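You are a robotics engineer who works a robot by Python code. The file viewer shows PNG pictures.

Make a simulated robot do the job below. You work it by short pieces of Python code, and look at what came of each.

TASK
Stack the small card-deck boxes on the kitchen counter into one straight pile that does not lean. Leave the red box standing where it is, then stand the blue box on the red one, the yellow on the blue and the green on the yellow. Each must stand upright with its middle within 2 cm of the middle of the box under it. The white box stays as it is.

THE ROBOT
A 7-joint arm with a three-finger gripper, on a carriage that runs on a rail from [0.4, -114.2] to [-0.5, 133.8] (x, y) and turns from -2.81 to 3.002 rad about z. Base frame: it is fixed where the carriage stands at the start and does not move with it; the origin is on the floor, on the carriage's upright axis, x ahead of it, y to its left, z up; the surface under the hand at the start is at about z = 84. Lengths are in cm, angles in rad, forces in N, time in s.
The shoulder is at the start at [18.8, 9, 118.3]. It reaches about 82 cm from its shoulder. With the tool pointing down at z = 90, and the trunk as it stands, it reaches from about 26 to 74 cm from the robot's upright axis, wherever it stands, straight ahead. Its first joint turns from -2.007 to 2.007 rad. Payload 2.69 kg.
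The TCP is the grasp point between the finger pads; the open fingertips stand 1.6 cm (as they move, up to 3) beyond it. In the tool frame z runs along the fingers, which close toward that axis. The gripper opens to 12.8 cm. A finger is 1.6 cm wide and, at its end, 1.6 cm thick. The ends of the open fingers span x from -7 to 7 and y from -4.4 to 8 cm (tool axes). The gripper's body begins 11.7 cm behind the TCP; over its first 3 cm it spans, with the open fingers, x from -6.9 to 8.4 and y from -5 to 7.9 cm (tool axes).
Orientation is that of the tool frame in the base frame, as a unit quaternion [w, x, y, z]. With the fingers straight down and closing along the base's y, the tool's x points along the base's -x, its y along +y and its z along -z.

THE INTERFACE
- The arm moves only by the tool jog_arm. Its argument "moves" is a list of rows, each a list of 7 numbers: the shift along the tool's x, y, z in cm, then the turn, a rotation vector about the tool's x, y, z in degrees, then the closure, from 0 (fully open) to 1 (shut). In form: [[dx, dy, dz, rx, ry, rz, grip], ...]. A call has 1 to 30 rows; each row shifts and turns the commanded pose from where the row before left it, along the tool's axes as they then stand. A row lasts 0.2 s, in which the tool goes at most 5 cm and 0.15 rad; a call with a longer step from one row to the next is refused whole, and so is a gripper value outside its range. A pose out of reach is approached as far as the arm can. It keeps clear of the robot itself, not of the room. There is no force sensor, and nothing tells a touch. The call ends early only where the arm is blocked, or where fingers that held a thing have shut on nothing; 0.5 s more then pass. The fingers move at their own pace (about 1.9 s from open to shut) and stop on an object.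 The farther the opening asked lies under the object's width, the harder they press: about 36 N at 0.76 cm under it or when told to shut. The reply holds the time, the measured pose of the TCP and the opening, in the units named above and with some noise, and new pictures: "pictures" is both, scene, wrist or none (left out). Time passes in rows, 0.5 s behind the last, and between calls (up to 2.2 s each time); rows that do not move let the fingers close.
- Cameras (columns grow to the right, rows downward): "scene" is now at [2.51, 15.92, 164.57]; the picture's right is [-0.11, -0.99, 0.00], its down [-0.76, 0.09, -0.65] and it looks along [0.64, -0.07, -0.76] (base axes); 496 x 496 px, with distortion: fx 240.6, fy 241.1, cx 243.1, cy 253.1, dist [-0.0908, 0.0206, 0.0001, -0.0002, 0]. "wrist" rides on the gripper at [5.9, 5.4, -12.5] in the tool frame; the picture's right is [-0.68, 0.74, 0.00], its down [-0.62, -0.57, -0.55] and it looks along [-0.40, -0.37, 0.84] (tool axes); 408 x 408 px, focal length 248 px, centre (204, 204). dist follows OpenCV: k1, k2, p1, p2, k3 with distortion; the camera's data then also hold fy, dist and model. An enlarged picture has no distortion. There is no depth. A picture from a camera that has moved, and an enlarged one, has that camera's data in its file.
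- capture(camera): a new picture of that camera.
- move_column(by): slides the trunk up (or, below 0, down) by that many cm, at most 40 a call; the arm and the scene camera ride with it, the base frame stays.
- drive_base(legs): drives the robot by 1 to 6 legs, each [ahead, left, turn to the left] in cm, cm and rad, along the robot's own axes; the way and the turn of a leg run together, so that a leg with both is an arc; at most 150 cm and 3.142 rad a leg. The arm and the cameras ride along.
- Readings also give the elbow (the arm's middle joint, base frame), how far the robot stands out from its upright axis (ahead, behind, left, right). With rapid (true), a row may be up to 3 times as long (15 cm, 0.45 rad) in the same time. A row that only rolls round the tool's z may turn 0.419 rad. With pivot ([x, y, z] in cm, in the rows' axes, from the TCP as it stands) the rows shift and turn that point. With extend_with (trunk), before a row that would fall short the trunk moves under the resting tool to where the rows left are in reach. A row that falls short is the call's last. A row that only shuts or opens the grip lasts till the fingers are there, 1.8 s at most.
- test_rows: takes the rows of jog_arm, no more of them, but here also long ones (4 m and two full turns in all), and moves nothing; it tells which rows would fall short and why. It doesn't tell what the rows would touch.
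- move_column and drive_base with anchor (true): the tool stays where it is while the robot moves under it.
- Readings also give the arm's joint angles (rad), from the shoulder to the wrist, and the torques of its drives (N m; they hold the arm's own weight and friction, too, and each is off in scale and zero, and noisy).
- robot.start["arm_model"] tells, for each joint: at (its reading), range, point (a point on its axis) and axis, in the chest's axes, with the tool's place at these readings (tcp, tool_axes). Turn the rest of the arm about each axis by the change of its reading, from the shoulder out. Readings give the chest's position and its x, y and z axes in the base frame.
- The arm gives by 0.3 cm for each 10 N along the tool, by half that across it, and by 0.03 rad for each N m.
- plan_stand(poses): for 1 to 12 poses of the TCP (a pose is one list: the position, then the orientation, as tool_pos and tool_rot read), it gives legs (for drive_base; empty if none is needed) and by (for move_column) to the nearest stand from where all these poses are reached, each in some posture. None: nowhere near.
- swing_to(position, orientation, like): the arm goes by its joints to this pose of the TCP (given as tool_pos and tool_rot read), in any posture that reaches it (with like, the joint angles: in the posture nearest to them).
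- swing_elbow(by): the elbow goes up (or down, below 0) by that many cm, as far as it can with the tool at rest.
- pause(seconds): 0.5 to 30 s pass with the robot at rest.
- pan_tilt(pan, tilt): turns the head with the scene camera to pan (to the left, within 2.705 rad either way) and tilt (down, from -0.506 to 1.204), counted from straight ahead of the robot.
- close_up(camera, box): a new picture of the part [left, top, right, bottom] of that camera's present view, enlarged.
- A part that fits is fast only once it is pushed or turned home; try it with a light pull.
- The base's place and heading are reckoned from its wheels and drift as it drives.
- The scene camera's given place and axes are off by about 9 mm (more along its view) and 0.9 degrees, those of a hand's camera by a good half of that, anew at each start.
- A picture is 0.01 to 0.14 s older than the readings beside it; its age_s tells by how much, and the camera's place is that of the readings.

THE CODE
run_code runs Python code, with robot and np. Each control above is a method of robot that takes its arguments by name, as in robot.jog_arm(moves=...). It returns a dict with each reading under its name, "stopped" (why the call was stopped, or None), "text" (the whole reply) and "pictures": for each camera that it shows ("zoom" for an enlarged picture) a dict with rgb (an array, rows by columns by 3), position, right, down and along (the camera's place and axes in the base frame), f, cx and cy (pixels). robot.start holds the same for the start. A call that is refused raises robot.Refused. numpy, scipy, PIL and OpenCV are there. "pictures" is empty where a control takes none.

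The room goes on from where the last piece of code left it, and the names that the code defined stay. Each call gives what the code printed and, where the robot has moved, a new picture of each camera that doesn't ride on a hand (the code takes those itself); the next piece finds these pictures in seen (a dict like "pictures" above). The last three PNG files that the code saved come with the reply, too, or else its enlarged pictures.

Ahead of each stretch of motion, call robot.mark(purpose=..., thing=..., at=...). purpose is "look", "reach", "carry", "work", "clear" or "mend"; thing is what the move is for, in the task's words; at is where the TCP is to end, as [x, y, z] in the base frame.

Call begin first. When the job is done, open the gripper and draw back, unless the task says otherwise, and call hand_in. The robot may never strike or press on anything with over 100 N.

Request:
begin()

```text
The code runs in /workdir/runs/start0.
time_s: 0.0
tool_pos: [42.96, 24.28, 119.8]
tool_rot: [0.0, 0.001, 1.0, 0.0]
finger_gap: 12.8
joint angles: [-0.614, 0.045, 0.051, 1.716, -0.494, 1.646, 0.073]
joint torques: [-0.29, 0.07, -11.01, -7.88, 0.08, -0.05, -0.09]
elbow: [22.91, 11.55, 149.05]
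trunk travel left (down, up): [-82.0, 17.0]
robot x, y, heading: [-0.39, -0.11, 0.003]
stands out: [50.9, 21.8, 154.8, 135.3]
chest position: [0.01, -0.05, 120.35]
chest axes: [[1.0, 0.0, 0.0], [0.0, 1.0, 0.0], [0.0, 0.0, 1.0]]
head pan, tilt: [-0.113, 0.866]
at 0 s; pictures: scene
```

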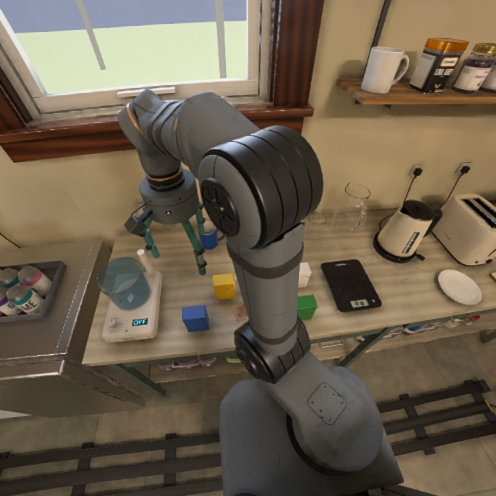

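```python
from PIL import Image
import json
s=robot.start
for k,v in s.items():
    if k not in('pictures','text'): print(k,v)
print({k:{a:b for a,b in v.items() if a!='rgb'} for k,v in s['pictures'].items()})
z=robot.close_up(camera='scene',box=[170,220,330,380])
w=robot.capture(camera='wrist')
print(w['text'])
print({k:{a:b for a,b in v.items() if a!='rgb'} for k,v in w['pictures'].items()})
print({k:{a:b for a,b in v.items() if a!='rgb'} for k,v in z['pictures'].items()})
Image.fromarray(z['pictures']['zoom']['rgb']).save('z.png')
Image.fromarray(w['pictures']['wrist']['rgb']).resize((816,816),Image.LANCZOS).save('w.png')
```

```text
stopped None
time_s 0.0
tool_pos [42.96, 24.28, 119.8]
tool_rot [0.0, 0.001, 1.0, 0.0]
finger_gap 12.8
joint angles [-0.614, 0.045, 0.051, 1.716, -0.494, 1.646, 0.073]
joint torques [-0.29, 0.07, -11.01, -7.88, 0.08, -0.05, -0.09]
elbow [22.91, 11.55, 149.05]
trunk travel left (down, up) [-82.0, 17.0]
robot x, y, heading [-0.39, -0.11, 0.003]
stands out [50.9, 21.8, 154.8, 135.3]
chest position [0.01, -0.05, 120.35]
chest axes [[1.0, 0.0, 0.0], [0.0, 1.0, 0.0], [0.0, 0.0, 1.0]]
head pan, tilt [-0.113, 0.866]
arm_model {'at': [-0.61418, 0.04608, 0.05079, 1.71479, -0.49463, 1.64637, 0.07348], 'range': [[-1.95477, 1.95477], [-2.35619, 2.35619], [-0.31416, 2.70526], [0.03491, 2.56563], [-2.86234, 2.86234], [-2.86234, 2.86234], [-3.00197, 3.00197]], 'point': [[6.0, 0.0, -10.0], [18.83, 9.05, -2.0], [18.83, 9.05, 0.0], [23.02, 11.72, 28.51], [29.76, 16.02, 30.51], [42.87, 24.39, 27.44], [42.86, 24.39, 20.44]], 'axis': [[0.0, 0.0, -1.0], [0.0, 0.0, -1.0], [-0.538, 0.8429, 0.0], [-0.538, 0.8429, 0.0], [0.827, 0.5278, -0.1936], [-0.0635, 0.8636, -0.5001], [-0.0001, 0.0001, -1.0]], 'slides': [False, False, False, False, False, False, False], 'tcp':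 [42.86, 24.39, -0.56], 'tool_axes': [[-1.0, 0.0001, 0.0001], [0.0001, 1.0, 0.0001], [-0.0001, 0.0001, -1.0]]}
{'scene': {'position': array([  2.51,  15.92, 164.57]), 'right': array([-0.1123, -0.9937,  0.    ]), 'down': array([-0.7564,  0.0855, -0.6486]), 'along': array([ 0.6444, -0.0729, -0.7612]), 'f': 240.6, 'cx': 243.1, 'cy': 253.1, 'fy': 241.1, 'dist': array([-0.0908,  0.0206,  0.0001, -0.0002,  0.    ]), 'model': 'radial', 'age_s': 0.045}, 'wrist': {'position': array([ 36.99,  29.93, 132.26]), 'right': array([ 6.756e-01,  7.373e-01, -5.000e-04]), 'down': array([ 0.6164, -0.5644,  0.5491]), 'along': array([ 0.4045, -0.3713, -0.8358]), 'f': 248.5, 'cx': 204.0, 'cy': 204.0, 'age_s': 0.045}}
taken
{'wrist': {'position': array([ 36.99,  29.93, 132.26]), 'right': array([ 6.756e-01,  7.373e-01, -5.000e-04]), 'down': array([ 0.6164, -0.5644,  0.5491]), 'along': array([ 0.4045, -0.3713, -0.8358]), 'f': 248.5, 'cx': 204.0, 'cy': 204.0, 'age_s': 0.045}}
{'zoom': {'position': array([  2.51,  15.92, 164.57]), 'right': array([-0.1123, -0.9937,  0.    ]), 'down': array([-0.7564,  0.0855, -0.6486]), 'along': array([ 0.6444, -0.0729, -0.7612]), 'f': 720.4, 'cx': 226.0, 'cy': 101.5, 'age_s': 0.045}}
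at 0 s; pictures: z.png, w.png
```

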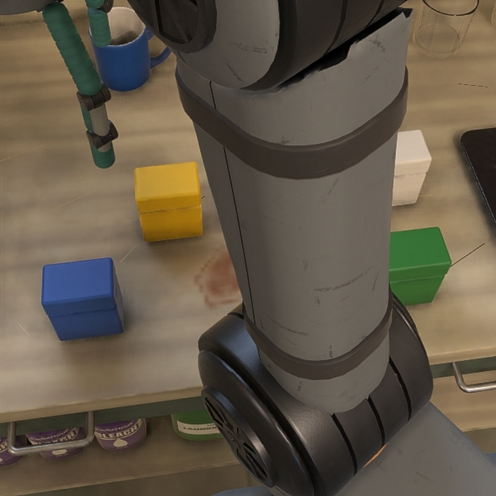

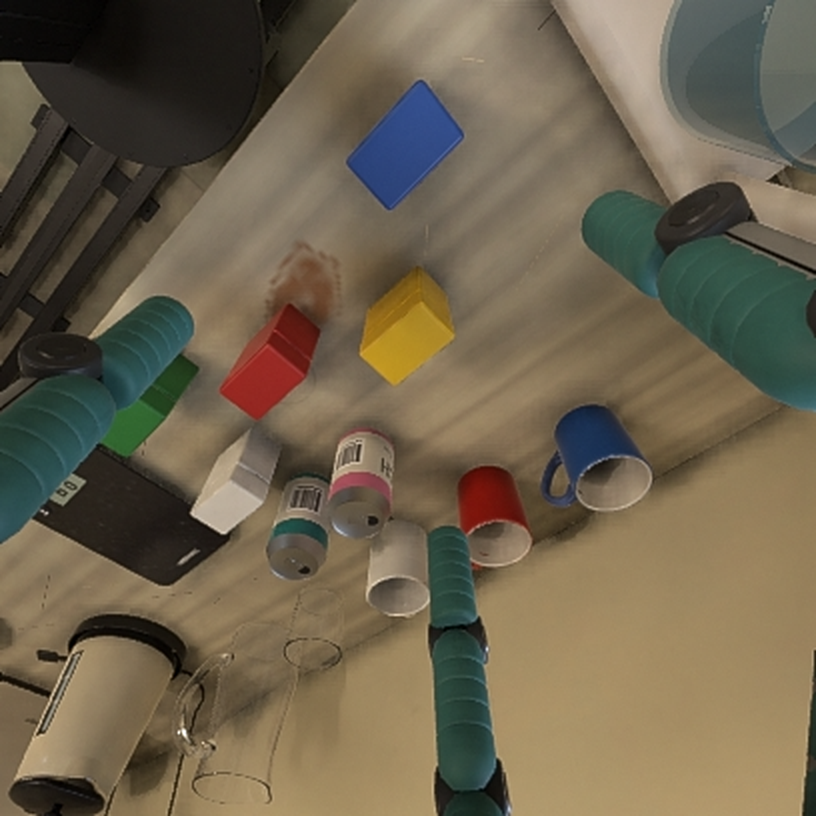

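```python
import cv2
from scipy.spatial.transform import Rotation as Rot
P={}
def zoom(name,cam,box,sz=900):
    r=robot.close_up(camera=cam,box=box)
    p=r['pictures']['zoom']; P[name]=p
    return p
def save(name,sz=992,fn=None,grid=False):
    p=P[name]
    Image.fromarray(p['rgb']).resize((p['rgb'].shape[1]*2,p['rgb'].shape[0]*2),Image.LANCZOS).save((fn or name)+'.png')
    print(name,p['rgb'].shape,p['f'],p['cx'],p['cy'])
def ray(p,u,v):
    d=p['along']+p['right']*(u-p['cx'])/p['f']+p['down']*(v-p['cy'])/p.get('fy',p['f'])
    return d/np.linalg.norm(d)
def hit(p,u,v,z):
    d=ray(p,u,v); return p['position']+d*(z-p['position'][2])/d[2]
def proj(p,X):
    X=np.atleast_2d(X)-p['position']
    M=np.array([p['right'],p['down'],p['along']]).T
    c=np.linalg.solve(M,X.T).T
    return np.c_[p['cx']+p['f']*c[:,0]/c[:,2],p['cy']+p.get('fy',p['f'])*c[:,1]/c[:,2]]
def tri(obs):
    A=np.zeros((3,3));b=np.zeros(3)
    for p,u,v in obs:
        d=ray(p,u,v);M=np.eye(3)-np.outer(d,d);A+=M;b+=M@p['position']
    X=np.linalg.solve(A,b)
    return X,[np.linalg.norm(np.cross(X-p['position'],ray(p,u,v))) for p,u,v in obs]
zoom('s_by','scene',[172,265,246,339]);save('s_by')
zoom('w_b','wrist',[165,35,240,110]);save('w_b')
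zoom('w_y','wrist',[167,126,241,200]);save('w_y')
```

```text
s_by (496, 496, 3) 1580.8 476.6 -78.1
w_b (408, 408, 3) 1351.6 212.2 919.4
w_y (408, 408, 3) 1369.9 204.0 430.1
at 0 s; pictures: s_by.png, w_b.png, w_y.png
```

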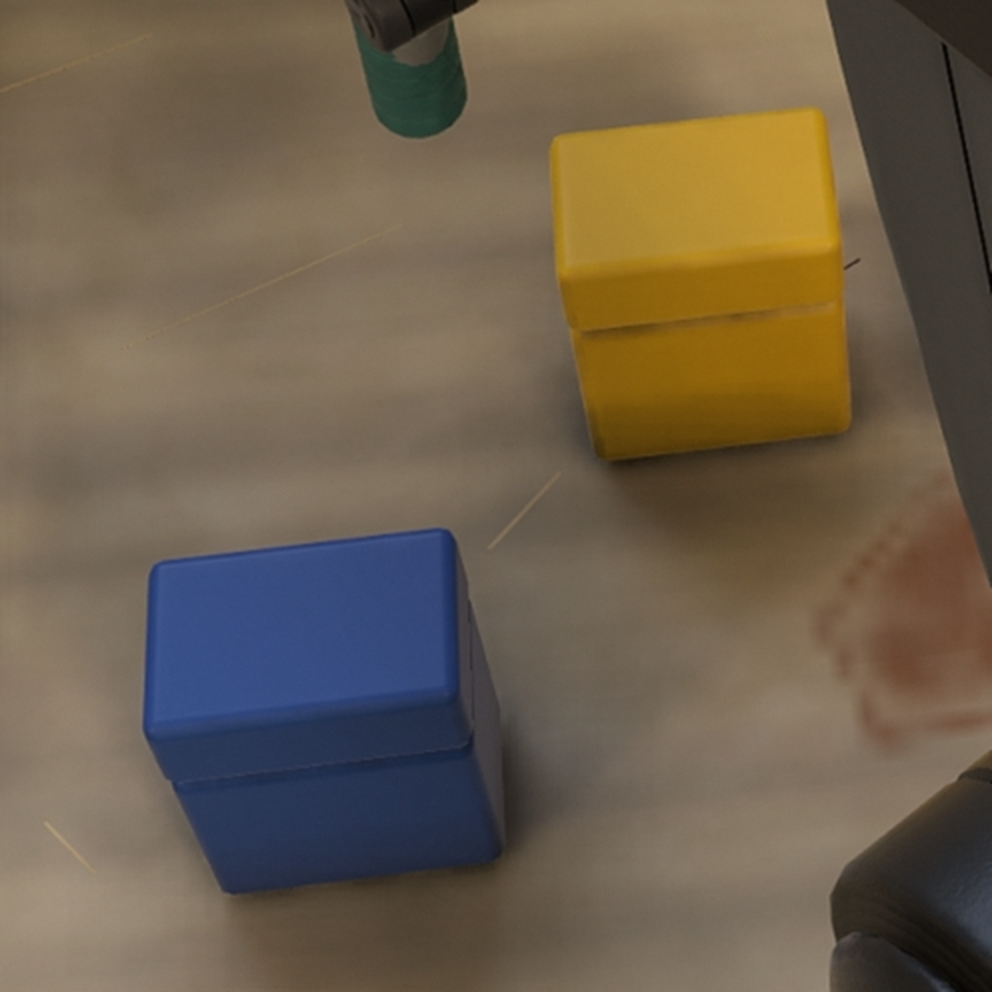

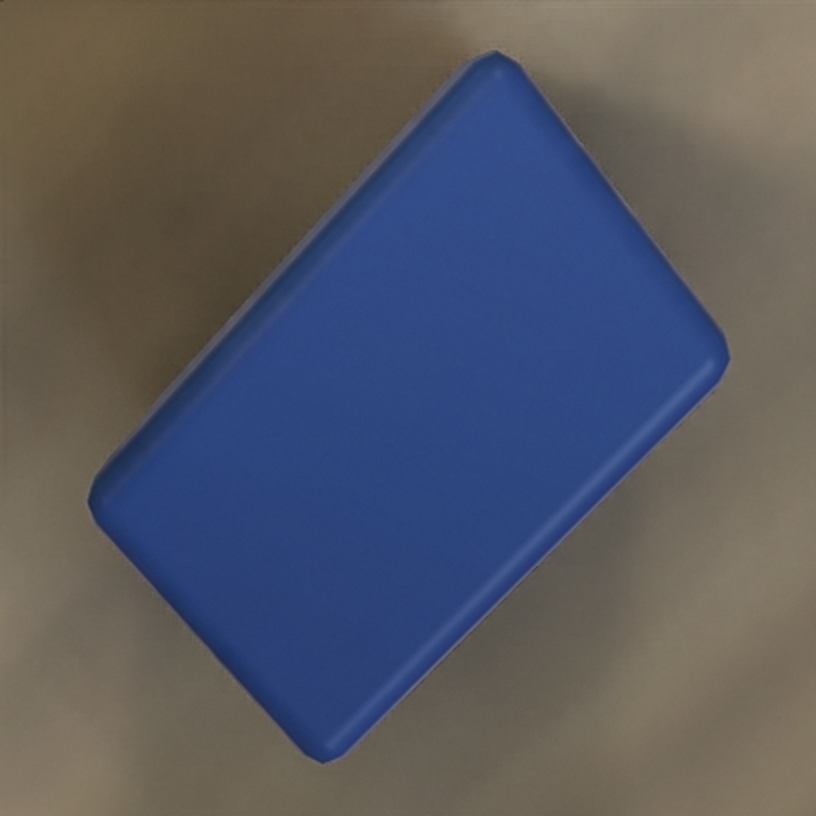

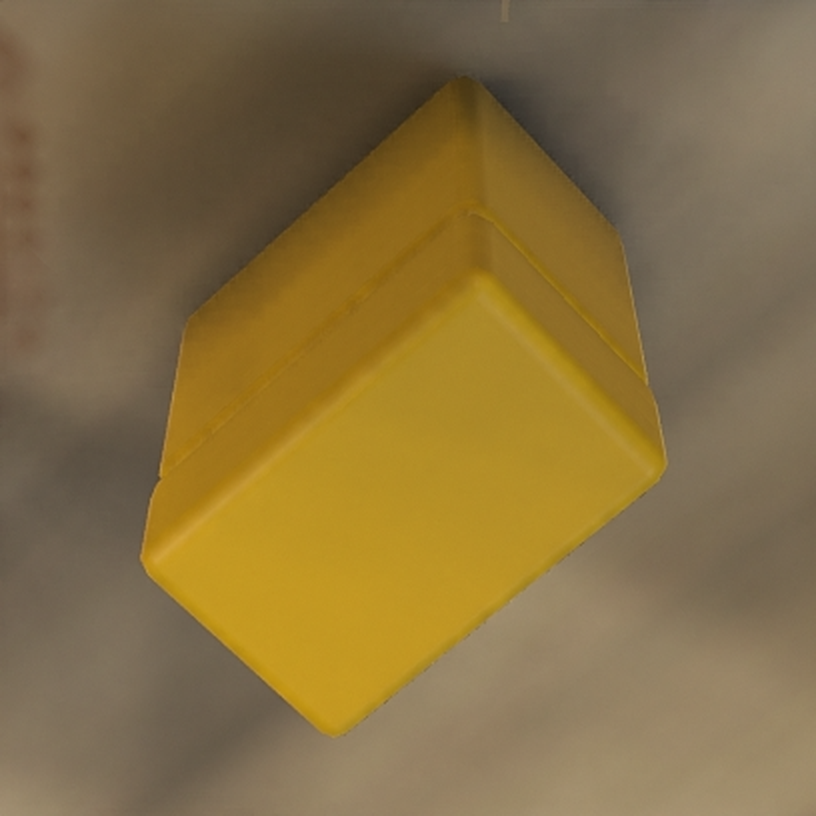

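```python
zoom('s_gw','scene',[265,252,339,326]);save('s_gw')
zoom('w_r','wrist',[98,143,172,217]);save('w_r')
zoom('w_g','wrist',[40,160,150,270]);save('w_g')
```

```text
s_gw (496, 496, 3) 1565.7 -142.9 9.4
w_r (408, 408, 3) 1369.9 584.4 336.3
w_g (408, 408, 3) 921.6 608.3 163.2
at 0 s; pictures: s_gw.png, w_r.png, w_g.png
```

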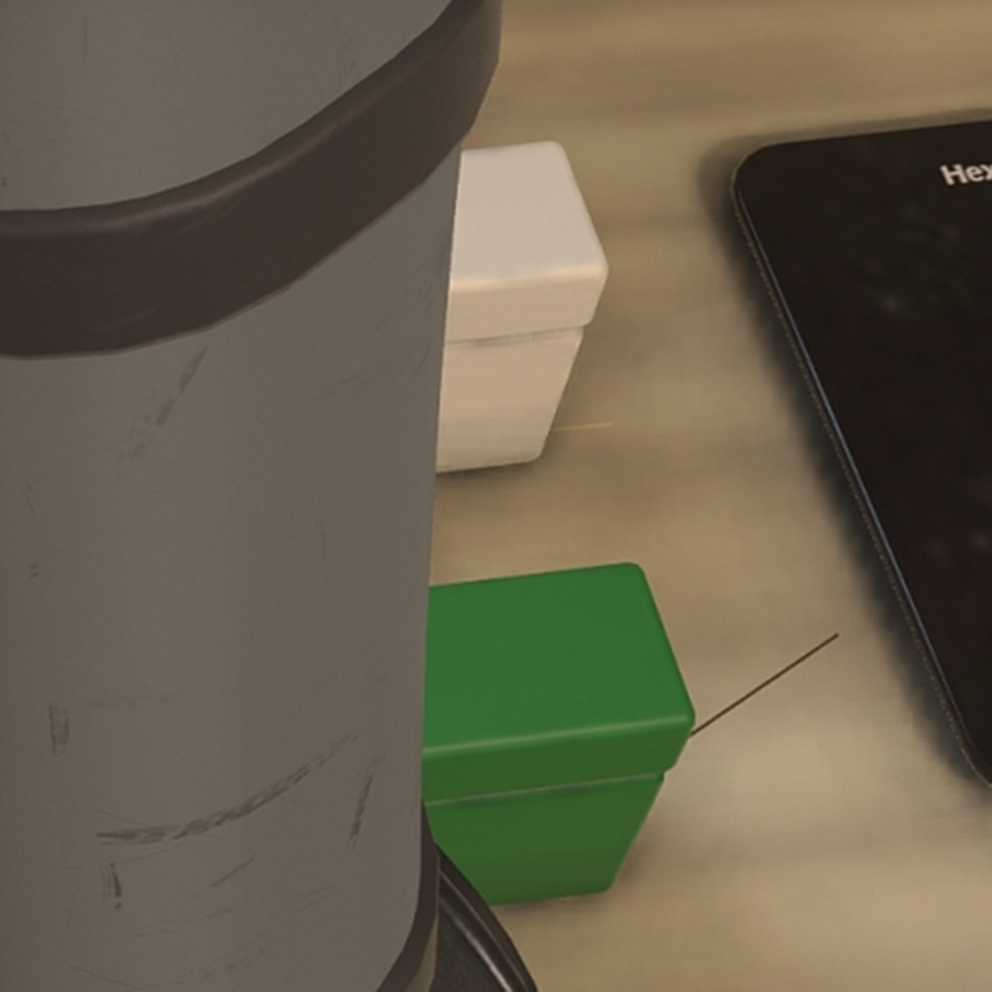

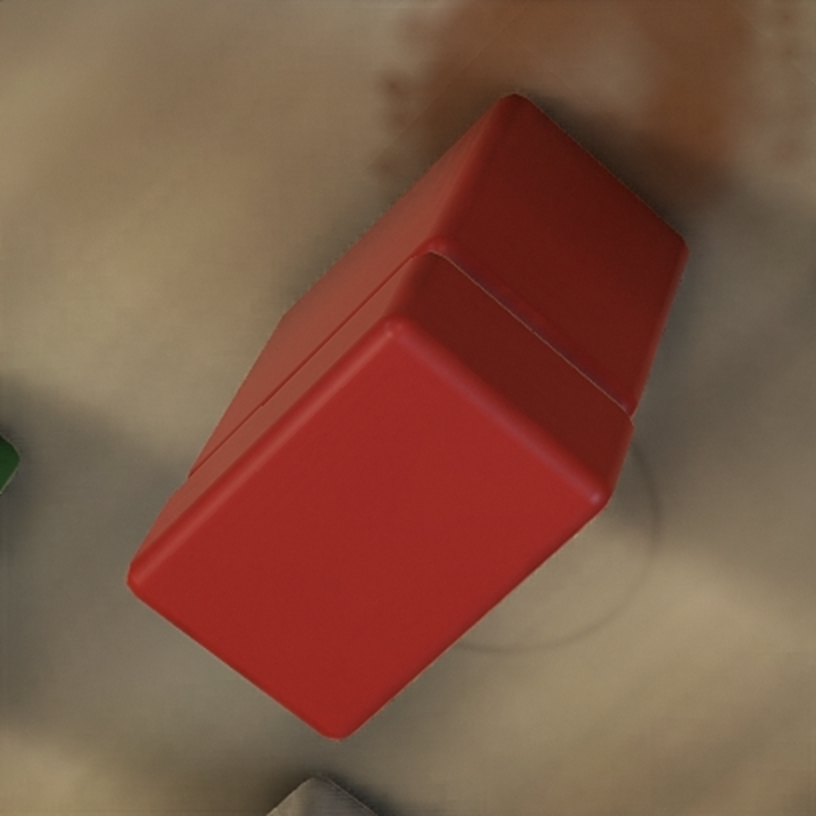

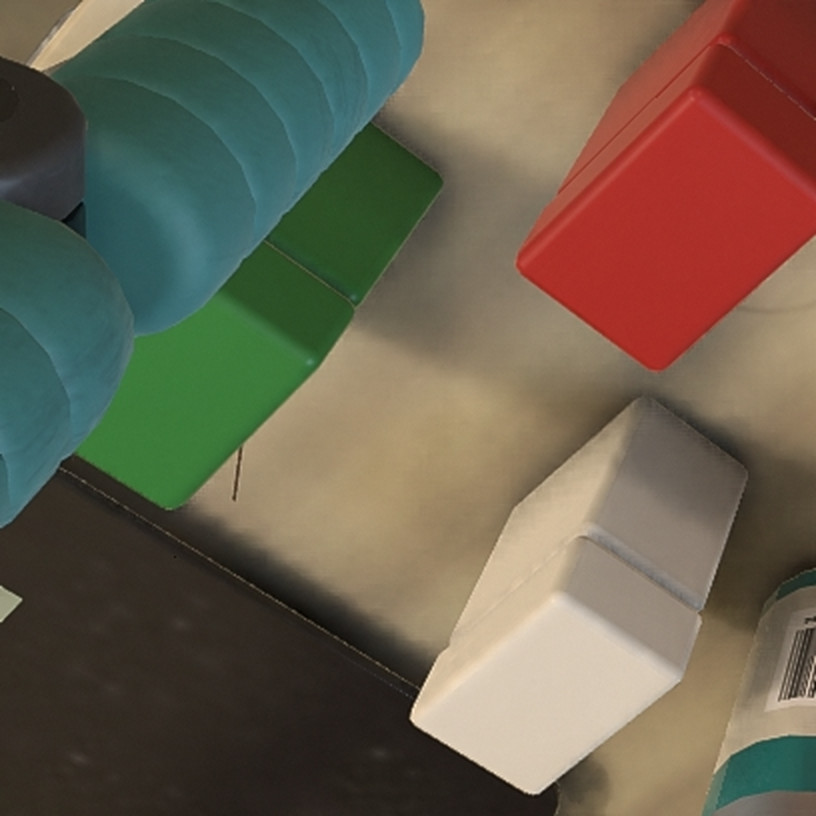

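```python
np.set_printoptions(precision=2,suppress=True)
def o(n,u,v): return (P[n],u/2,v/2)
for nm,a,b in [('b FL',('s_by',152,562),('w_b',735,360)),('b FR',('s_by',452,527),('w_b',323,770)),('b NR',('s_by',460,700),('w_b',83,502)),('b NL',('s_by',143,737),('w_b',497,45)),
 ('y FL',('s_by',552,137),('w_y',670,466)),('y FR',('s_by',823,107),('w_y',333,743)),('y NR',('s_by',841,246),('w_y',140,565)),('y NL',('s_by',559,278),('w_y',483,272)),
 ('y bNL',('s_by',599,462),('w_y',466,72)),('y bNR',('s_by',852,432),('w_y',186,320)),
 ('g FR',('s_gw',640,561),('w_g',174,513)),('w FR',('s_gw',560,139),('w_g',536,798)),('w NR',('s_gw',609,267),('w_g',409,718)),('scr',('s_gw',838,634),('w_g',235,499))]:
    print(nm,*tri([o(*a),o(*b)]))
for z in (84,):
    for nm,a in [('y bNL',('w_y',466,72)),('y bFL',('w_y',624,240)),('y bNR',('w_y',186,320)),('r bNL',('w_r',516,90)),('r bFL',('w_r',691,243)),('r bNR',('w_r',282,316))]:
        print(nm,hit(*o(*a),z))
for z in (92,93,94):
    for nm,a in [('y NL',('w_y',483,272)),('y FL',('w_y',670,466)),('y NR',('w_y',140,565)),('r NL',('w_r',394,322)),('r FL',('w_r',608,502)),('r NR',('w_r',124,582)),('r FR',('w_r',336,745))]:
        print(z,nm,hit(*o(*a),z))
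```

```text
b FL [41.73 31.03 93.75] [np.float64(0.3876726624735846), np.float64(0.38767266247358784)]
b FR [41.76 23.77 93.97] [np.float64(0.27928824267634705), np.float64(0.2792882426763565)]
b NR [37.35 23.68 93.47] [np.float64(0.2743091603496295), np.float64(0.2743091603496216)]
b NL [37.27 31.05 93.44] [np.float64(0.40781396677777876), np.float64(0.4078139667777865)]
y FL [52.41 21.05 95.03] [np.float64(0.07609039523235703), np.float64(0.07609039523234236)]
y FR [52.78 13.8  94.59] [np.float64(0.032155995498237507), np.float64(0.032155995498255145)]
y NR [48.54 13.69 94.25] [np.float64(0.007217996177165798), np.float64(0.0072179961771668)]
y NL [48.36 20.97 94.5 ] [np.float64(0.1827776348137658), np.float64(0.18277763481375794)]
y bNL [48.48 20.78 84.58] [np.float64(0.14935847504261798), np.float64(0.14935847504261804)]
y bNR [48.61 13.66 84.36] [np.float64(0.05042340665821842), np.float64(0.05042340665820691)]
g FR [ 41.43 -12.62  93.28] [np.float64(0.2716811295634101), np.float64(0.2716811295634084)]
w FR [ 54.82 -14.35  93.59] [np.float64(0.43469325936624875), np.float64(0.4346932593662556)]
w NR [ 50.3  -14.41  93.53] [np.float64(0.4474323702126319), np.float64(0.44743237021261867)]
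scr [ 43.72 -21.49  83.34] [np.float64(0.4411229425974231), np.float64(0.44112294259741675)]
y bNL [48.72 20.54 84.  ]
y bFL [52.99 20.61 84.  ]
y bNR [48.66 13.58 84.  ]
r bNL [42.69  8.3  84.  ]
r bFL [46.94  8.39 84.  ]
r bNR [42.61  1.39 84.  ]
92 y NL [49.26 20.22 92.  ]
92 y FL [53.73 20.27 92.  ]
92 y NR [49.23 12.72 92.  ]
92 r NL [42.97  7.37 92.  ]
92 r FL [47.53  7.39 92.  ]
92 r NR [42.95  0.04 92.  ]
92 r FR [47.55  0.01 92.  ]
93 y NL [48.96 20.46 93.  ]
93 y FL [53.32 20.51 93.  ]
93 y NR [48.92 13.14 93.  ]
93 r NL [42.82  7.93 93.  ]
93 r FL [47.27  7.95 93.  ]
93 r NR [42.81  0.79 93.  ]
93 r FR [47.29  0.75 93.  ]
94 y NL [48.65 20.71 94.  ]
94 y FL [52.9  20.75 94.  ]
94 y NR [48.62 13.57 94.  ]
94 r NL [42.67  8.49 94.  ]
94 r FL [47.01  8.51 94.  ]
94 r NR [42.66  1.53 94.  ]
94 r FR [47.03  1.49 94.  ]
at 0 s; pictures: none, as the robot has not moved
```

```python
zoom('s_f','scene',[90,160,240,345]);save('s_f')
P['w0']=w['pictures']['wrist']
print('can1 top',hit(*o('w0',358,516),96),'can2',hit(*o('w0',296,560),96), 'can1 base',hit(*o('w0',367,430),84))
print('scale edge',hit(*o('w0',553,5),86),hit(*o('w0',668,195),86))
print('jug',hit(*o('w0',662,50),88),hit(*o('w0',755,70),100),hit(*o('w0',755,70),105))
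for zz in (118.2,):
    print([hit(*o('w0',u,v),zz)-np.array([42.96,24.28,119.8]) for u,v in [(610,215),(168,318),(447,535)]])
print(robot.test_rows(moves=[[3.5,4,18,0,0,0,.3],[0,0,11,0,0,0,.3],[0,0,-13,0,0,0,.3],[-5.5,-22.5,0,0,0,0,.3],[0,0,3,0,0,0,.3],[0,0,-8,0,0,0,.3],[-6,12.2,0,0,0,0,.3],[0,0,18,0,0,0,.3],[0,0,-22,0,0,0,.3],[6,-12.2,0,0,0,0,.3],[0,0,-7,0,0,0,.3],[5.6,-14,0,0,0,0,.3],[0,0,29,0,0,0,.3],[0,0,-32,0,0,0,.3],[-5.6,14,0,0,0,0,.3],[0,0,-8,0,0,0,.3]])['text'])
```

```text
s_f (496, 496, 3) 615.6 457.5 249.6
can1 top [60.8   1.18 96.  ] can2 [60.92 -8.63 96.  ] can1 base [59.36  2.74 84.  ]
scale edge [40.67 40.81 86.  ] [58.31 41.   86.  ]
jug [47.98 44.74 88.  ] [ 49.18  43.99 100.  ] [ 47.29  41.81 105.  ]
[array([-0.08,  7.63, -1.6 ]), array([-6.47, -3.75, -1.6 ]), array([ 6.46, -3.6 , -1.6 ])]
every row is in reach
at 0 s; pictures: scene, s_f.png
```

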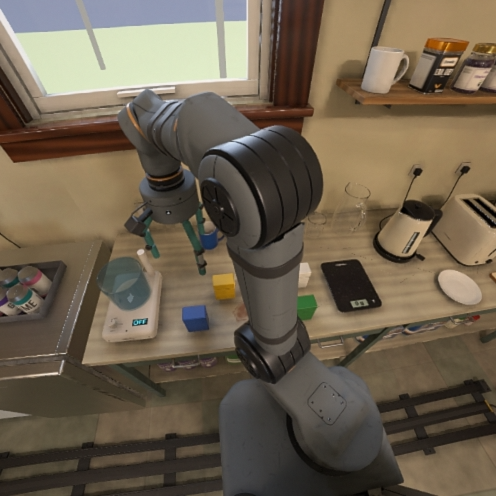

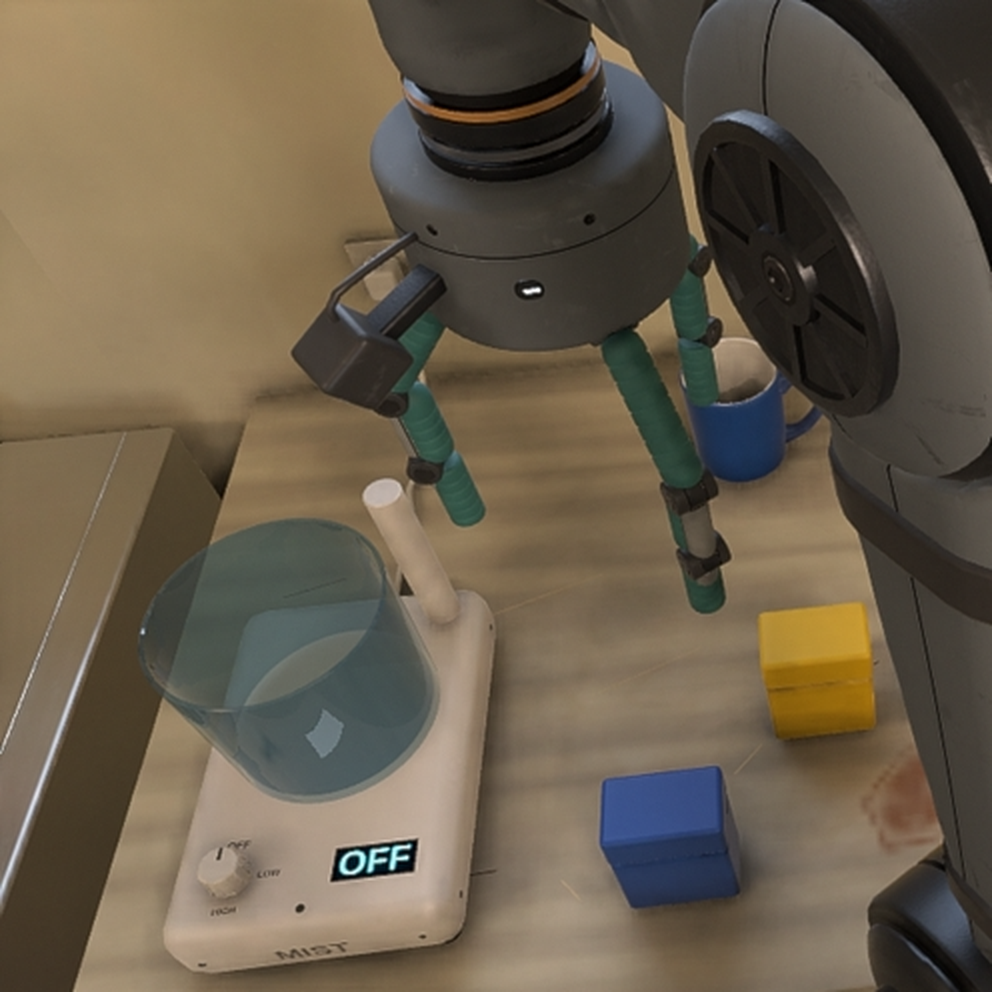

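```python
from scipy.interpolate import BSpline
def q2R(q): return Rot.from_quat([q[1],q[2],q[3],q[0]])
def Rdown(yaw): return Rot.from_euler('z',yaw,degrees=True)*q2R([0,0,1,0])
cmd={'p':np.array(s['tool_pos'],float),'R':q2R(s['tool_rot']),'g':0.0}
last=s
def path(pts,rad=4.0):
    pts=[np.array(p,float) for p in pts]; out=[pts[0]]
    for i in range(1,len(pts)-1):
        a,b,c=pts[i-1],pts[i],pts[i+1]
        la,lc=np.linalg.norm(a-b),np.linalg.norm(c-b)
        rr=rad[i-1] if hasattr(rad,'__len__') else rad
        A=b+(a-b)/la*min(rr,la*(0.5 if i>1 else 0.9));C=b+(c-b)/lc*min(rr,lc*(0.5 if i<len(pts)-2 else 0.9))
        for t in np.linspace(0,1,15): out.append((1-t)**2*A+2*t*(1-t)*b+t*t*C)
    out.append(pts[-1]); return np.array(out)
def plan(wps,yaw=0,g=None,step=3.0,rad=4.0,gwin=(0,0.7),nmin=2):
    pp=path([cmd['p']]+list(wps),rad); sl=np.r_[0,np.cumsum(np.linalg.norm(np.diff(pp,axis=0),axis=1))]
    L=sl[-1]; n=max(nmin,int(np.ceil(L*1.5/step))); n=min(n,30)
    g=cmd['g'] if g is None else g
    R0=cmd['R'];dr=(R0.inv()*Rdown(yaw)).as_rotvec()
    rows=[];p=cmd['p'];R=R0
    for i in range(1,n+1):
        t=i/n;u=3*t*t-2*t**3
        q=np.array([np.interp(u*L,sl,pp[:,k]) for k in range(3)]);Rn=R0*Rot.from_rotvec(dr*u)
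        gg=cmd['g']+(g-cmd['g'])*np.clip((t-gwin[0])/(gwin[1]-gwin[0]),0,1)
        rows.append([*map(float,R.inv().apply(q-p)),*map(float,(R.inv()*Rn).as_rotvec(degrees=True)),float(gg)]);p=q;R=Rn
    return rows,dict(p=p,R=R,g=g)
def show(r):
    print({k:r[k] for k in('stopped','time_s','tool_pos','tool_rot','finger_gap','joint angles','joint torques','chest position')})
def go(wps,**k):
    global last
    rows,c=plan(wps,**k)
    last=robot.jog_arm(moves=rows,pictures='both');cmd.update(c);show(last);return last
def grip(g):
    global last
    last=robot.jog_arm(moves=[[0,0,0,0,0,0,g]],pictures='both');cmd['g']=g;show(last);return last
def zoomat(name,cam,X,half):
    p=robot.capture(camera=cam)['pictures'][cam]
    u,v=proj(p,np.array(X,float))[0];N=p['rgb'].shape[0]
    u=np.clip(u,half,N-half);v=np.clip(v,half,N-half)
    zoom(name,cam,[int(u-half),int(v-half),int(u-half)+2*half,int(v-half)+2*half]);save(name)
robot.mark(purpose='reach',thing='blue box',at=[39.45,28.25,91.0])
r=go([[39.45,28.25,106],[39.45,28.25,99.5]],g=0.27,step=4,rad=5)
P['w1']=r['pictures']['wrist'];save('w1')
zoomat('s1','scene',[39.4,28,97],45)
```

```text
{'stopped': None, 'time_s': 2.0, 'tool_pos': [39.32, 28.42, 99.53], 'tool_rot': [-0.002, 0.001, 1.0, 0.001], 'finger_gap': 9.34, 'joint angles': [-0.768, 0.101, 0.367, 2.255, -0.152, 0.606, 0.51], 'joint torques': [0.23, 0.26, -13.77, -4.9, 0.18, -0.17, -0.13], 'chest position': [-0.0, -0.05, 120.35]}
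w1 (408, 408, 3) 248.5 204.0 204.0
s1 (496, 496, 3) 1283.5 538.9 -52.6
at 2 s; pictures: scene, w1.png, s1.png
```

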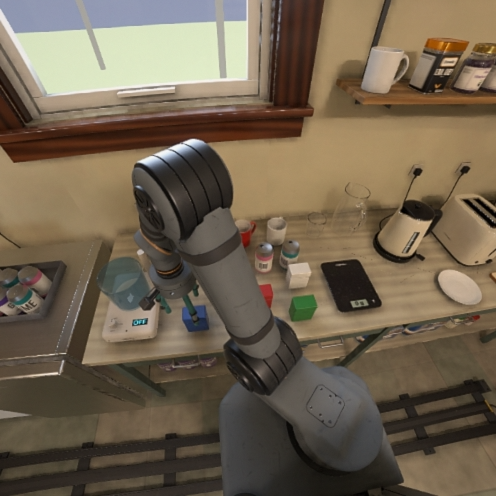

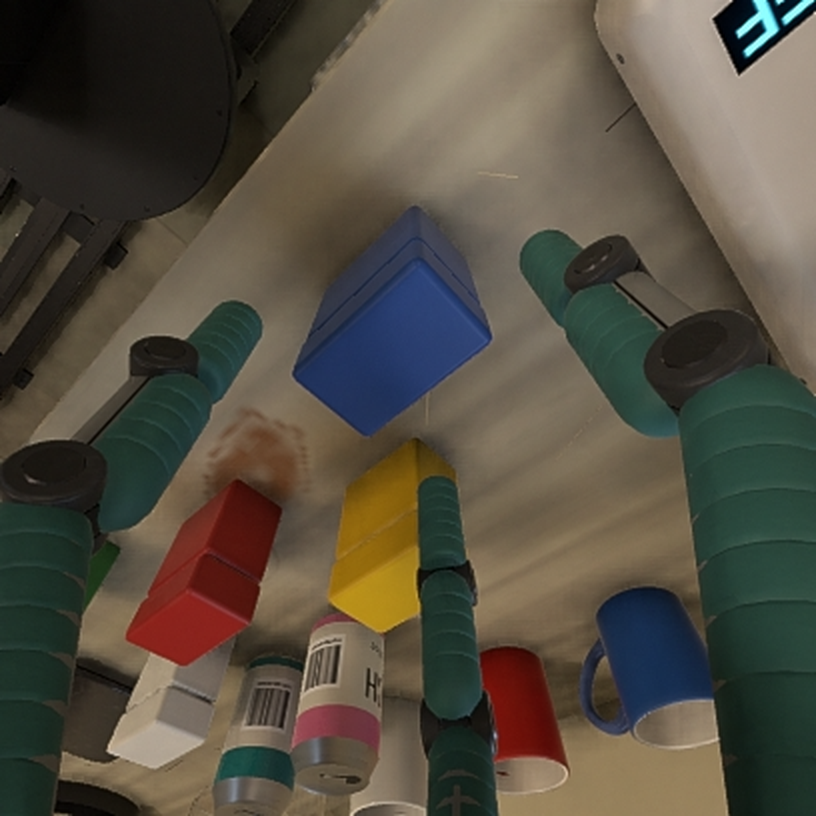

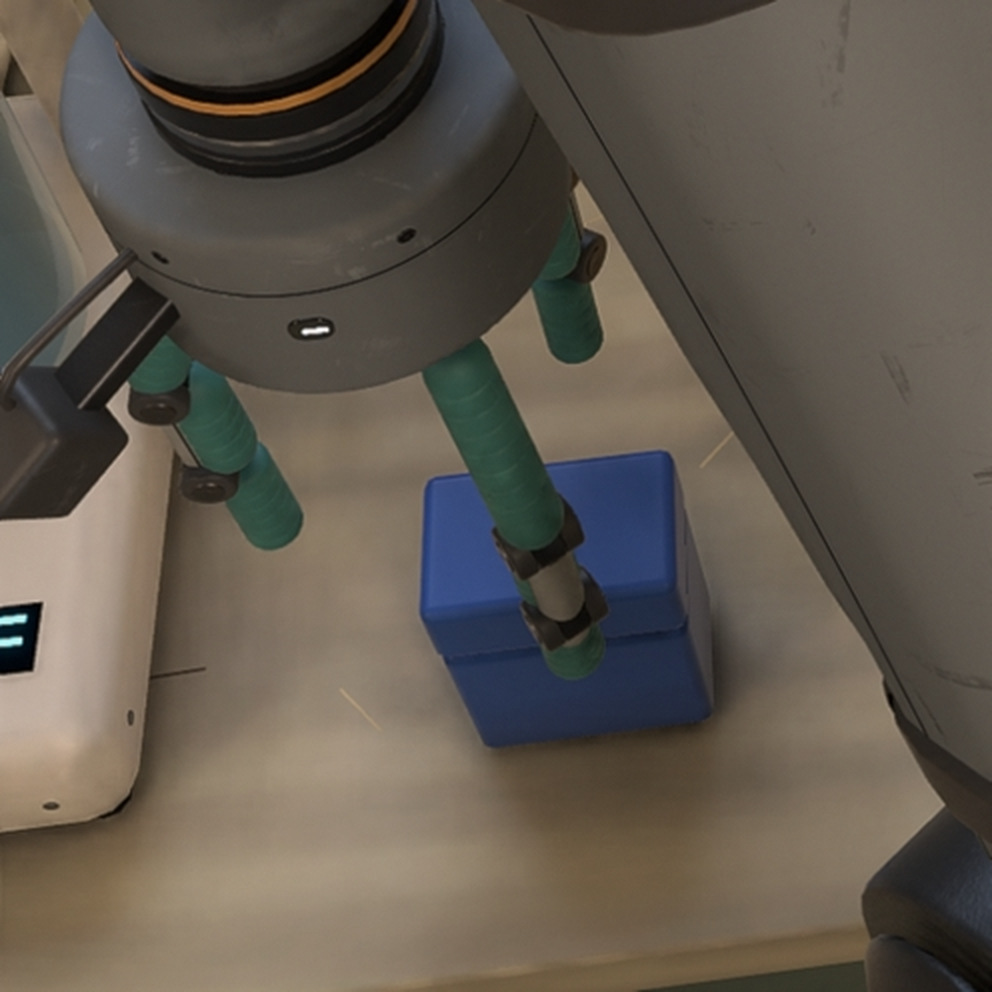

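```python
zoom('w1_b','wrist',[132,95,262,225]);save('w1_b')
zoom('w1_r','wrist',[50,232,158,340]);save('w1_r')
zoom('s1_g','scene',[250,254,324,328]);save('s1_g')
print(P['w1_b']['position'])
```

```text
w1_b (408, 408, 3) 779.8 226.0 342.1
w1_r (408, 408, 3) 938.6 581.8 -105.8
s1_g (496, 496, 3) 1578.9 -45.3 -5.2
[ 33.5   33.86 111.89]
at 2 s; pictures: w1_b.png, w1_r.png, s1_g.png
```

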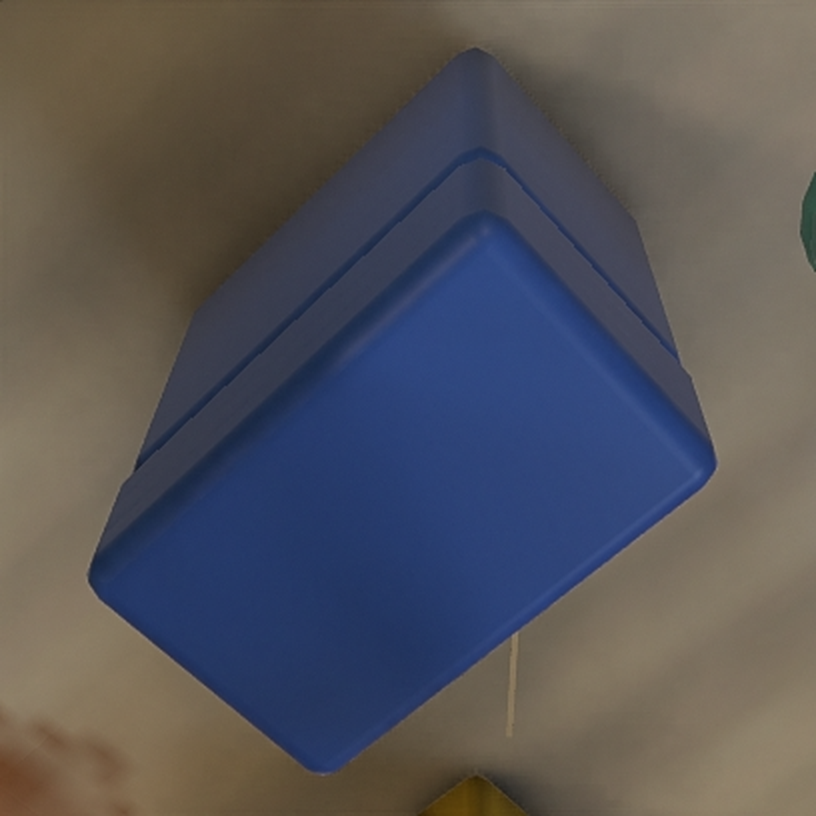

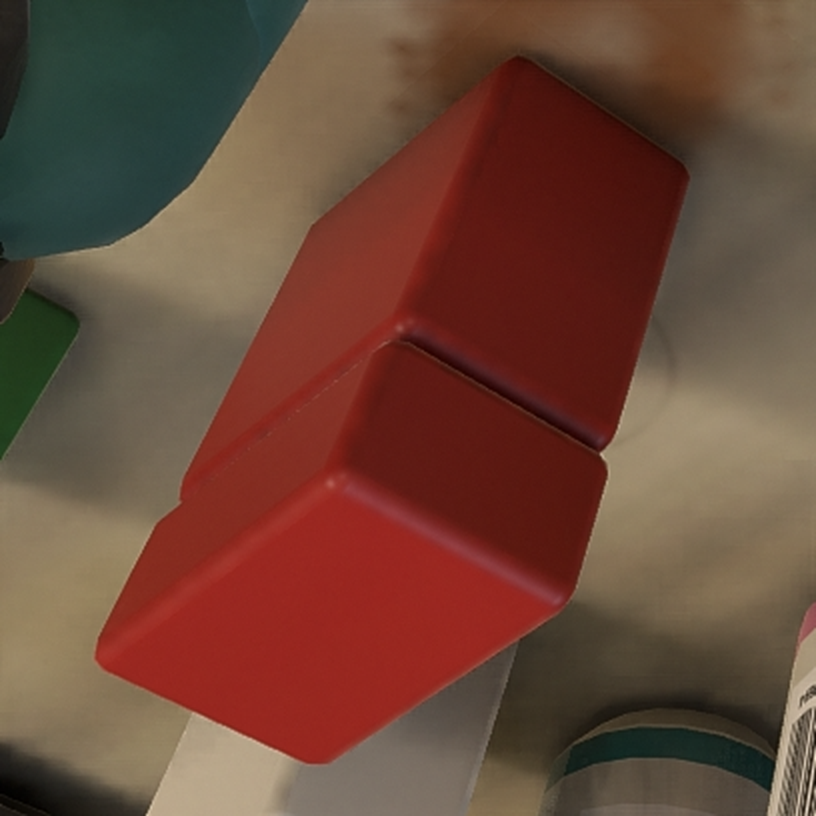

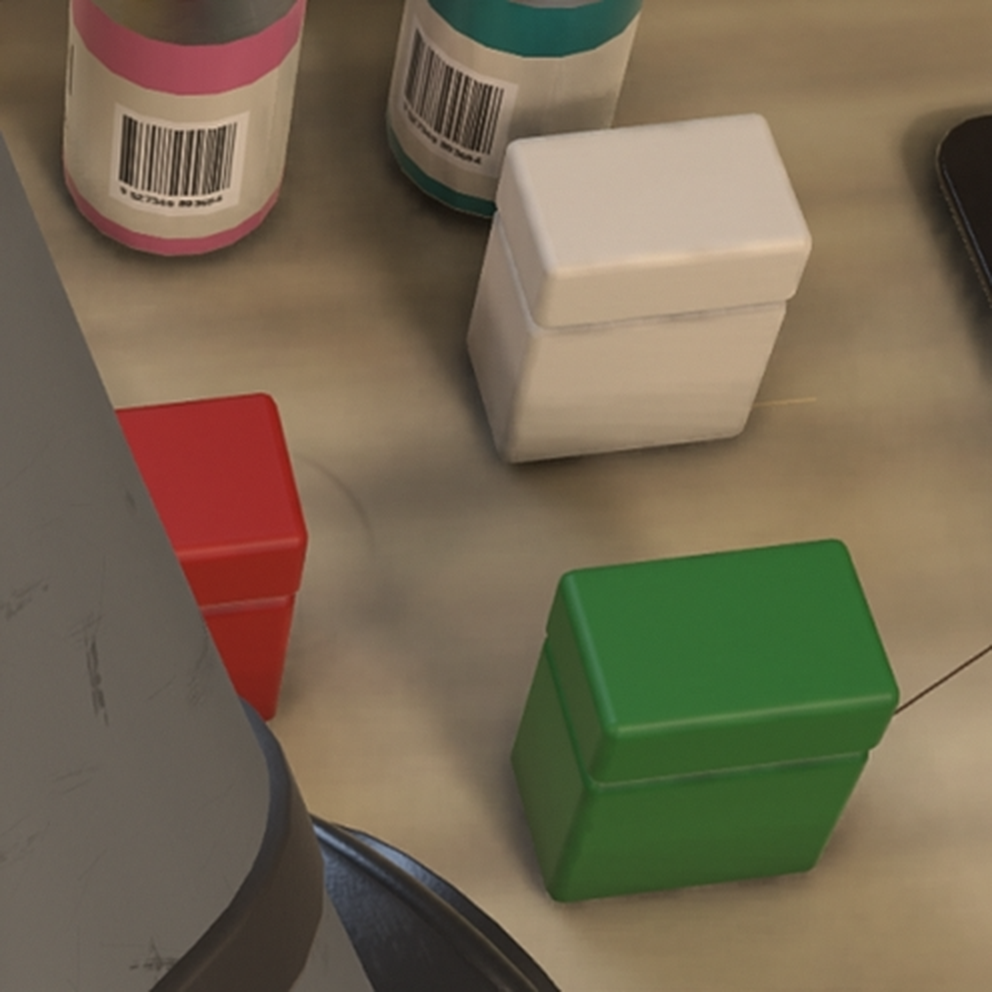

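```python
from scipy.optimize import least_squares
def mask(p,col):
    hsv=cv2.cvtColor(cv2.GaussianBlur(p['rgb'],(3,3),0),cv2.COLOR_RGB2HSV).astype(int);H,S,V=hsv[...,0],hsv[...,1],hsv[...,2]
    m={'r':((H<6)|(H>165))&(S>125),'b':(H>100)&(H<135)&(S>25),'y':(H>14)&(H<30)&(S>160),'g':(H>38)&(H<75)&(S>90)}[col]
    m=cv2.morphologyEx(m.astype(np.uint8),cv2.MORPH_CLOSE,np.ones((7,7)));m=cv2.morphologyEx(m,cv2.MORPH_OPEN,np.ones((3,3)))
    n,l,st,_=cv2.connectedComponentsWithStats(m);return l==1+np.argmax(st[1:,4])
OBS=[]
def addobs(name,col,key,cam,angs=None):
    p=P[name];m=mask(p,col);v,u=np.nonzero(m);pts=cv2.convexHull(np.c_[u,v].astype(np.int32))[:,0]+0.5
    Ns=[]
    for a in np.radians(np.arange(0,360,6) if angs is None else angs):
        n=np.array([np.cos(a),np.sin(a)]);d=(pts@n).max()+0.3
        N=np.array([n[0],n[1],(n@[p['cx'],p['cy']]-d)/p['f']]);Ns.append(N/np.linalg.norm(N))
    OBS.append(dict(name=name,key=key,cam=cam,N=np.array(Ns),pts=pts))
for a in [('s_by','b','b','s'),('s_by','y','y','s'),('s1_g','g','g','s'),('w_b','b','b','w'),('w_y','y','y','w'),('w_r','r','r','w'),('w1_b','b','b','w'),('w1_r','r','r','w')]: addobs(*a)
addobs('w_g','g','g','w',np.arange(-40,110,6))
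addobs('s1_g','r','r','s',np.arange(-80,20,6))
B={'b':[39.4,27.3,0],'y':[50.8,17.1,0],'r':[44.9,4.9,0],'g':[39.3,-9,0]}
def corners(b,dim,z0):
    a,c,h,r=dim;R=Rot.from_euler('z',b[2],degrees=True)
    return R.apply([[i*(a/2-r),j*(c/2-r),k] for i in(-1,1) for j in(-1,1) for k in(r,h-r)])+[b[0],b[1],z0]
def camfix(p,e):
    M=np.array([p['right'],p['down'],p['along']]).T
    return p['position']+M@e[:3],M@Rot.from_rotvec(e[3:],degrees=True).as_matrix()
keys=list(B)
def res(x):
    dim=x[:4];z0=x[4];E={'s':x[5:11],'w':x[11:17]};out=[]
    for ob in OBS:
        i=keys.index(ob['key']);c,M=camfix(P[ob['name']],E[ob['cam']])
        if ob['name'].startswith('w1'): c=c+x[-3:]
        C=(corners(x[17+3*i:20+3*i],dim,z0)-c)@M
        out.append(((C@ob['N'].T).max(0)+dim[3])/0.12)
    out+=[E['s'][:3]/0.6,E['s'][3:]/0.55,E['w'][:3]/0.3,E['w'][3:]/0.3,[(z0-84)/0.5],x[-3:]/0.08]
    return np.concatenate(out)
x0=np.r_[4.4,7.2,9.7,0.3,84,np.zeros(12),np.concatenate([B[k] for k in keys]),0,0,0]
f=least_squares(res,x0,loss='soft_l1');x=f.x;sd=np.sqrt(np.diag(np.linalg.inv(f.jac.T@f.jac)))
print(x[:5],sd[:5]);print(x[5:11],x[11:17]);print(keys,x[17:].reshape(-1,3),sd[17:].reshape(-1,3));print(np.std(f.fun)*.12)
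ims=[]
for ob in OBS:
    im=P[ob['name']]['rgb'].copy();cv2.polylines(im,[ob['pts'].astype(np.int32)],True,(255,255,255),1);ims.append(cv2.resize(im,(300,300),interpolation=cv2.INTER_AREA))
Image.fromarray(np.vstack([np.hstack(ims[:5]),np.hstack(ims[5:])])).save('m.png')
```

```text
[ 4.54  7.24  9.78  0.39 84.43] [0.05 0.05 0.1  0.06 0.34]
[ 0.37 -0.11  2.62 -0.29  0.03  0.7 ] [-0.   -0.14 -0.06 -0.4  -0.05 -0.01]
['b', 'y', 'r', 'g'] [[39.78 26.99  0.1 ]
 [50.89 16.93  0.33]
 [44.92  4.8   0.32]
 [38.94 -8.4   0.52]
 [-0.04 -0.01 -0.02]] [[0.32 0.3  0.42]
 [0.33 0.32 0.5 ]
 [0.34 0.33 0.48]
 [0.37 0.35 0.54]
 [0.06 0.05 0.08]]
0.04469725199444
at 2 s; pictures: m.png
```

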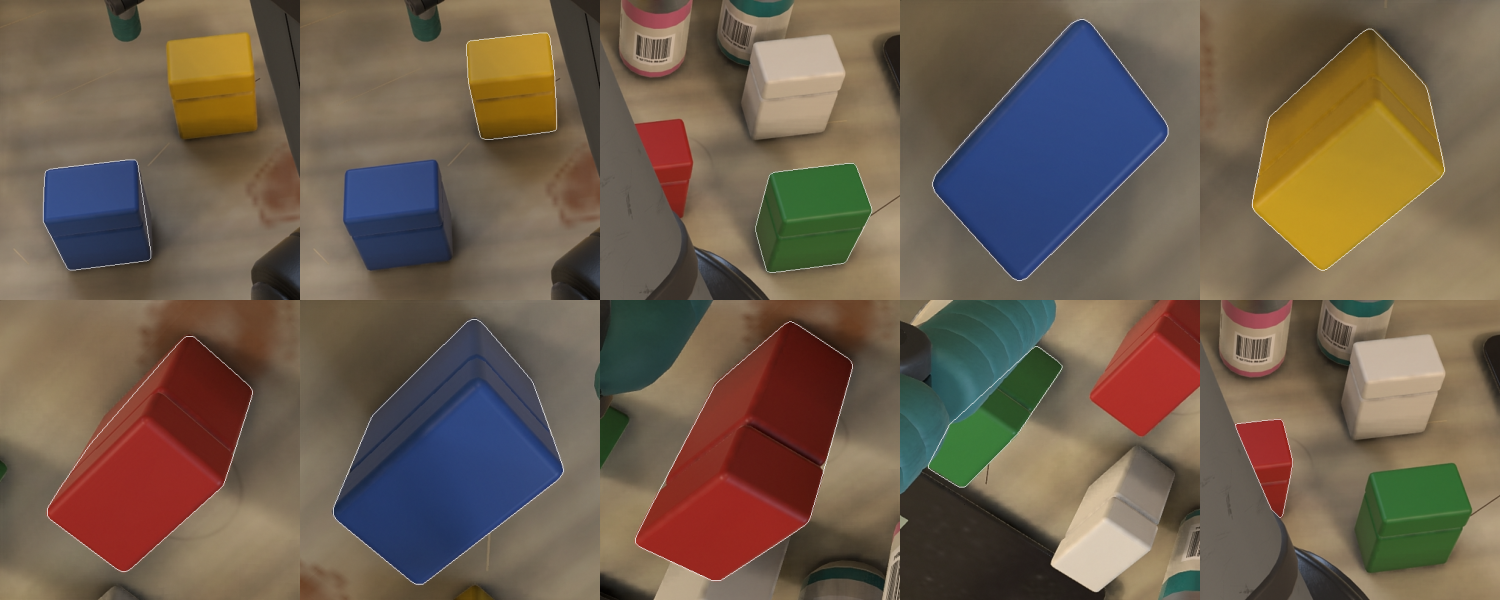

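```python
OBS=[ob for ob in OBS if ob['name']!='w_r'];addobs('w_r','r','r','w',np.arange(-120,190,6))
f=least_squares(res,x0,loss='soft_l1',f_scale=2);x=f.x
print(x[:5]);print(x[5:11],x[11:17]);print(keys,x[17:].reshape(-1,3));print(np.std(f.fun)*.12)
E={'s':x[5:11].copy(),'w':x[11:17].copy()};DIM=x[:4].copy();Z0=x[4];B={k:x[17+3*i:20+3*i].copy() for i,k in enumerate(keys)}
def fixed(p,cam):
    c,M=camfix(p,E[cam]);q=dict(p);q.update(position=c,right=M[:,0],down=M[:,1],along=M[:,2]);return q
ims=[]
for nm,rr in(('w0',s),('w1',r)):
    p=fixed(P[nm],'w');im=cv2.resize(p['rgb'],None,fx=4,fy=4,interpolation=cv2.INTER_CUBIC);row=[]
    for a in np.radians([90,210,330]):
        R=rr['finger_gap']/2+0.8
        for zz in (0,1,2):
            t=np.linspace(0,2*np.pi,30);X=np.c_[R*np.cos(a)+.8*np.cos(t),R*np.sin(a)+.8*np.sin(t),0*t+zz]
            uv=proj(p,q2R(rr['tool_rot']).apply(X)+rr['tool_pos'])*4
            cv2.polylines(im,[uv.astype(np.int32)],True,(255,255,0),1)
        u,v=uv.mean(0).astype(int);row.append(im[v-150:v+200,u-175:u+175].copy())
    ims.append(np.hstack(row))
Image.fromarray(np.vstack(ims)).save('m.png')
```

```text
[ 4.56  7.24  9.81  0.4  84.44]
[ 0.37 -0.08  2.43 -0.27  0.05  0.7 ] [-0.04 -0.15 -0.15 -0.42 -0.05 -0.02]
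['b', 'y', 'r', 'g'] [[39.72 26.99  0.11]
 [50.84 16.92  0.34]
 [44.86  4.76  0.27]
 [38.88 -8.46  0.5 ]
 [-0.05 -0.   -0.04]]
0.04099222702453218
at 2 s; pictures: m.png
```

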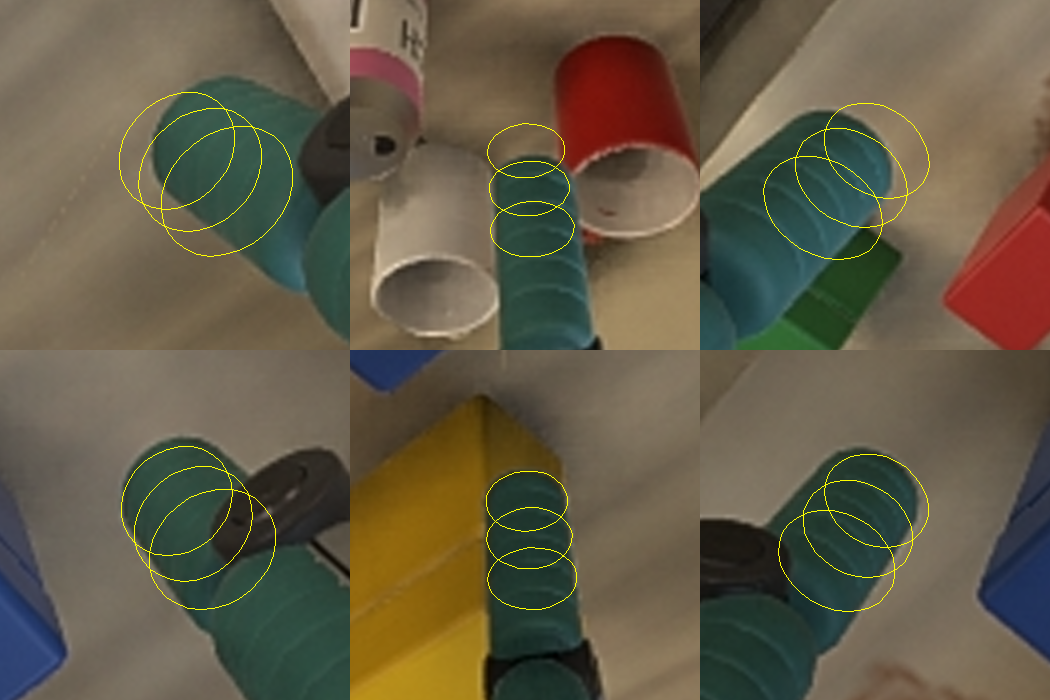

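```python
cmd['p']=cmd['p']+[-0.09,0.08,0]
robot.mark(purpose='reach',thing='blue box',at=[39.78,27.8,91.7])
r=go([[39.78,27.8,96.5],[39.78,27.8,91.7]],g=0.33,step=3,rad=2,gwin=(0.4,1))
r=grip(0.66)
gb=r
P['w2']=r['pictures']['wrist'];save('w2')
zoomat('s2','scene',[39.7,27,92],37)
```

```text
{'stopped': None, 'time_s': 3.2, 'tool_pos': [39.81, 27.82, 91.57], 'tool_rot': [-0.002, 0.001, 1.0, -0.001], 'finger_gap': 8.63, 'joint angles': [-0.768, 0.126, 0.627, 2.293, -0.059, 0.265, 0.571], 'joint torques': [-0.48, 0.12, -15.51, -2.84, -0.04, -0.12, -0.02], 'chest position': [0.01, -0.04, 120.35]}
{'stopped': None, 'time_s': 4.4, 'tool_pos': [39.73, 27.69, 91.68], 'tool_rot': [0.003, 0.001, 1.0, -0.001], 'finger_gap': 5.34, 'joint angles': [-0.775, 0.133, 0.621, 2.307, -0.08, 0.244, 0.6], 'joint torques': [-0.26, -0.15, -14.99, -3.2, 0.18, -0.01, -0.13], 'chest position': [0.01, -0.05, 120.35]}
w2 (408, 408, 3) 248.5 204.0 204.0
s2 (496, 496, 3) 1562.1 560.9 -154.9
at 4 s; pictures: scene, w2.png, s2.png
```

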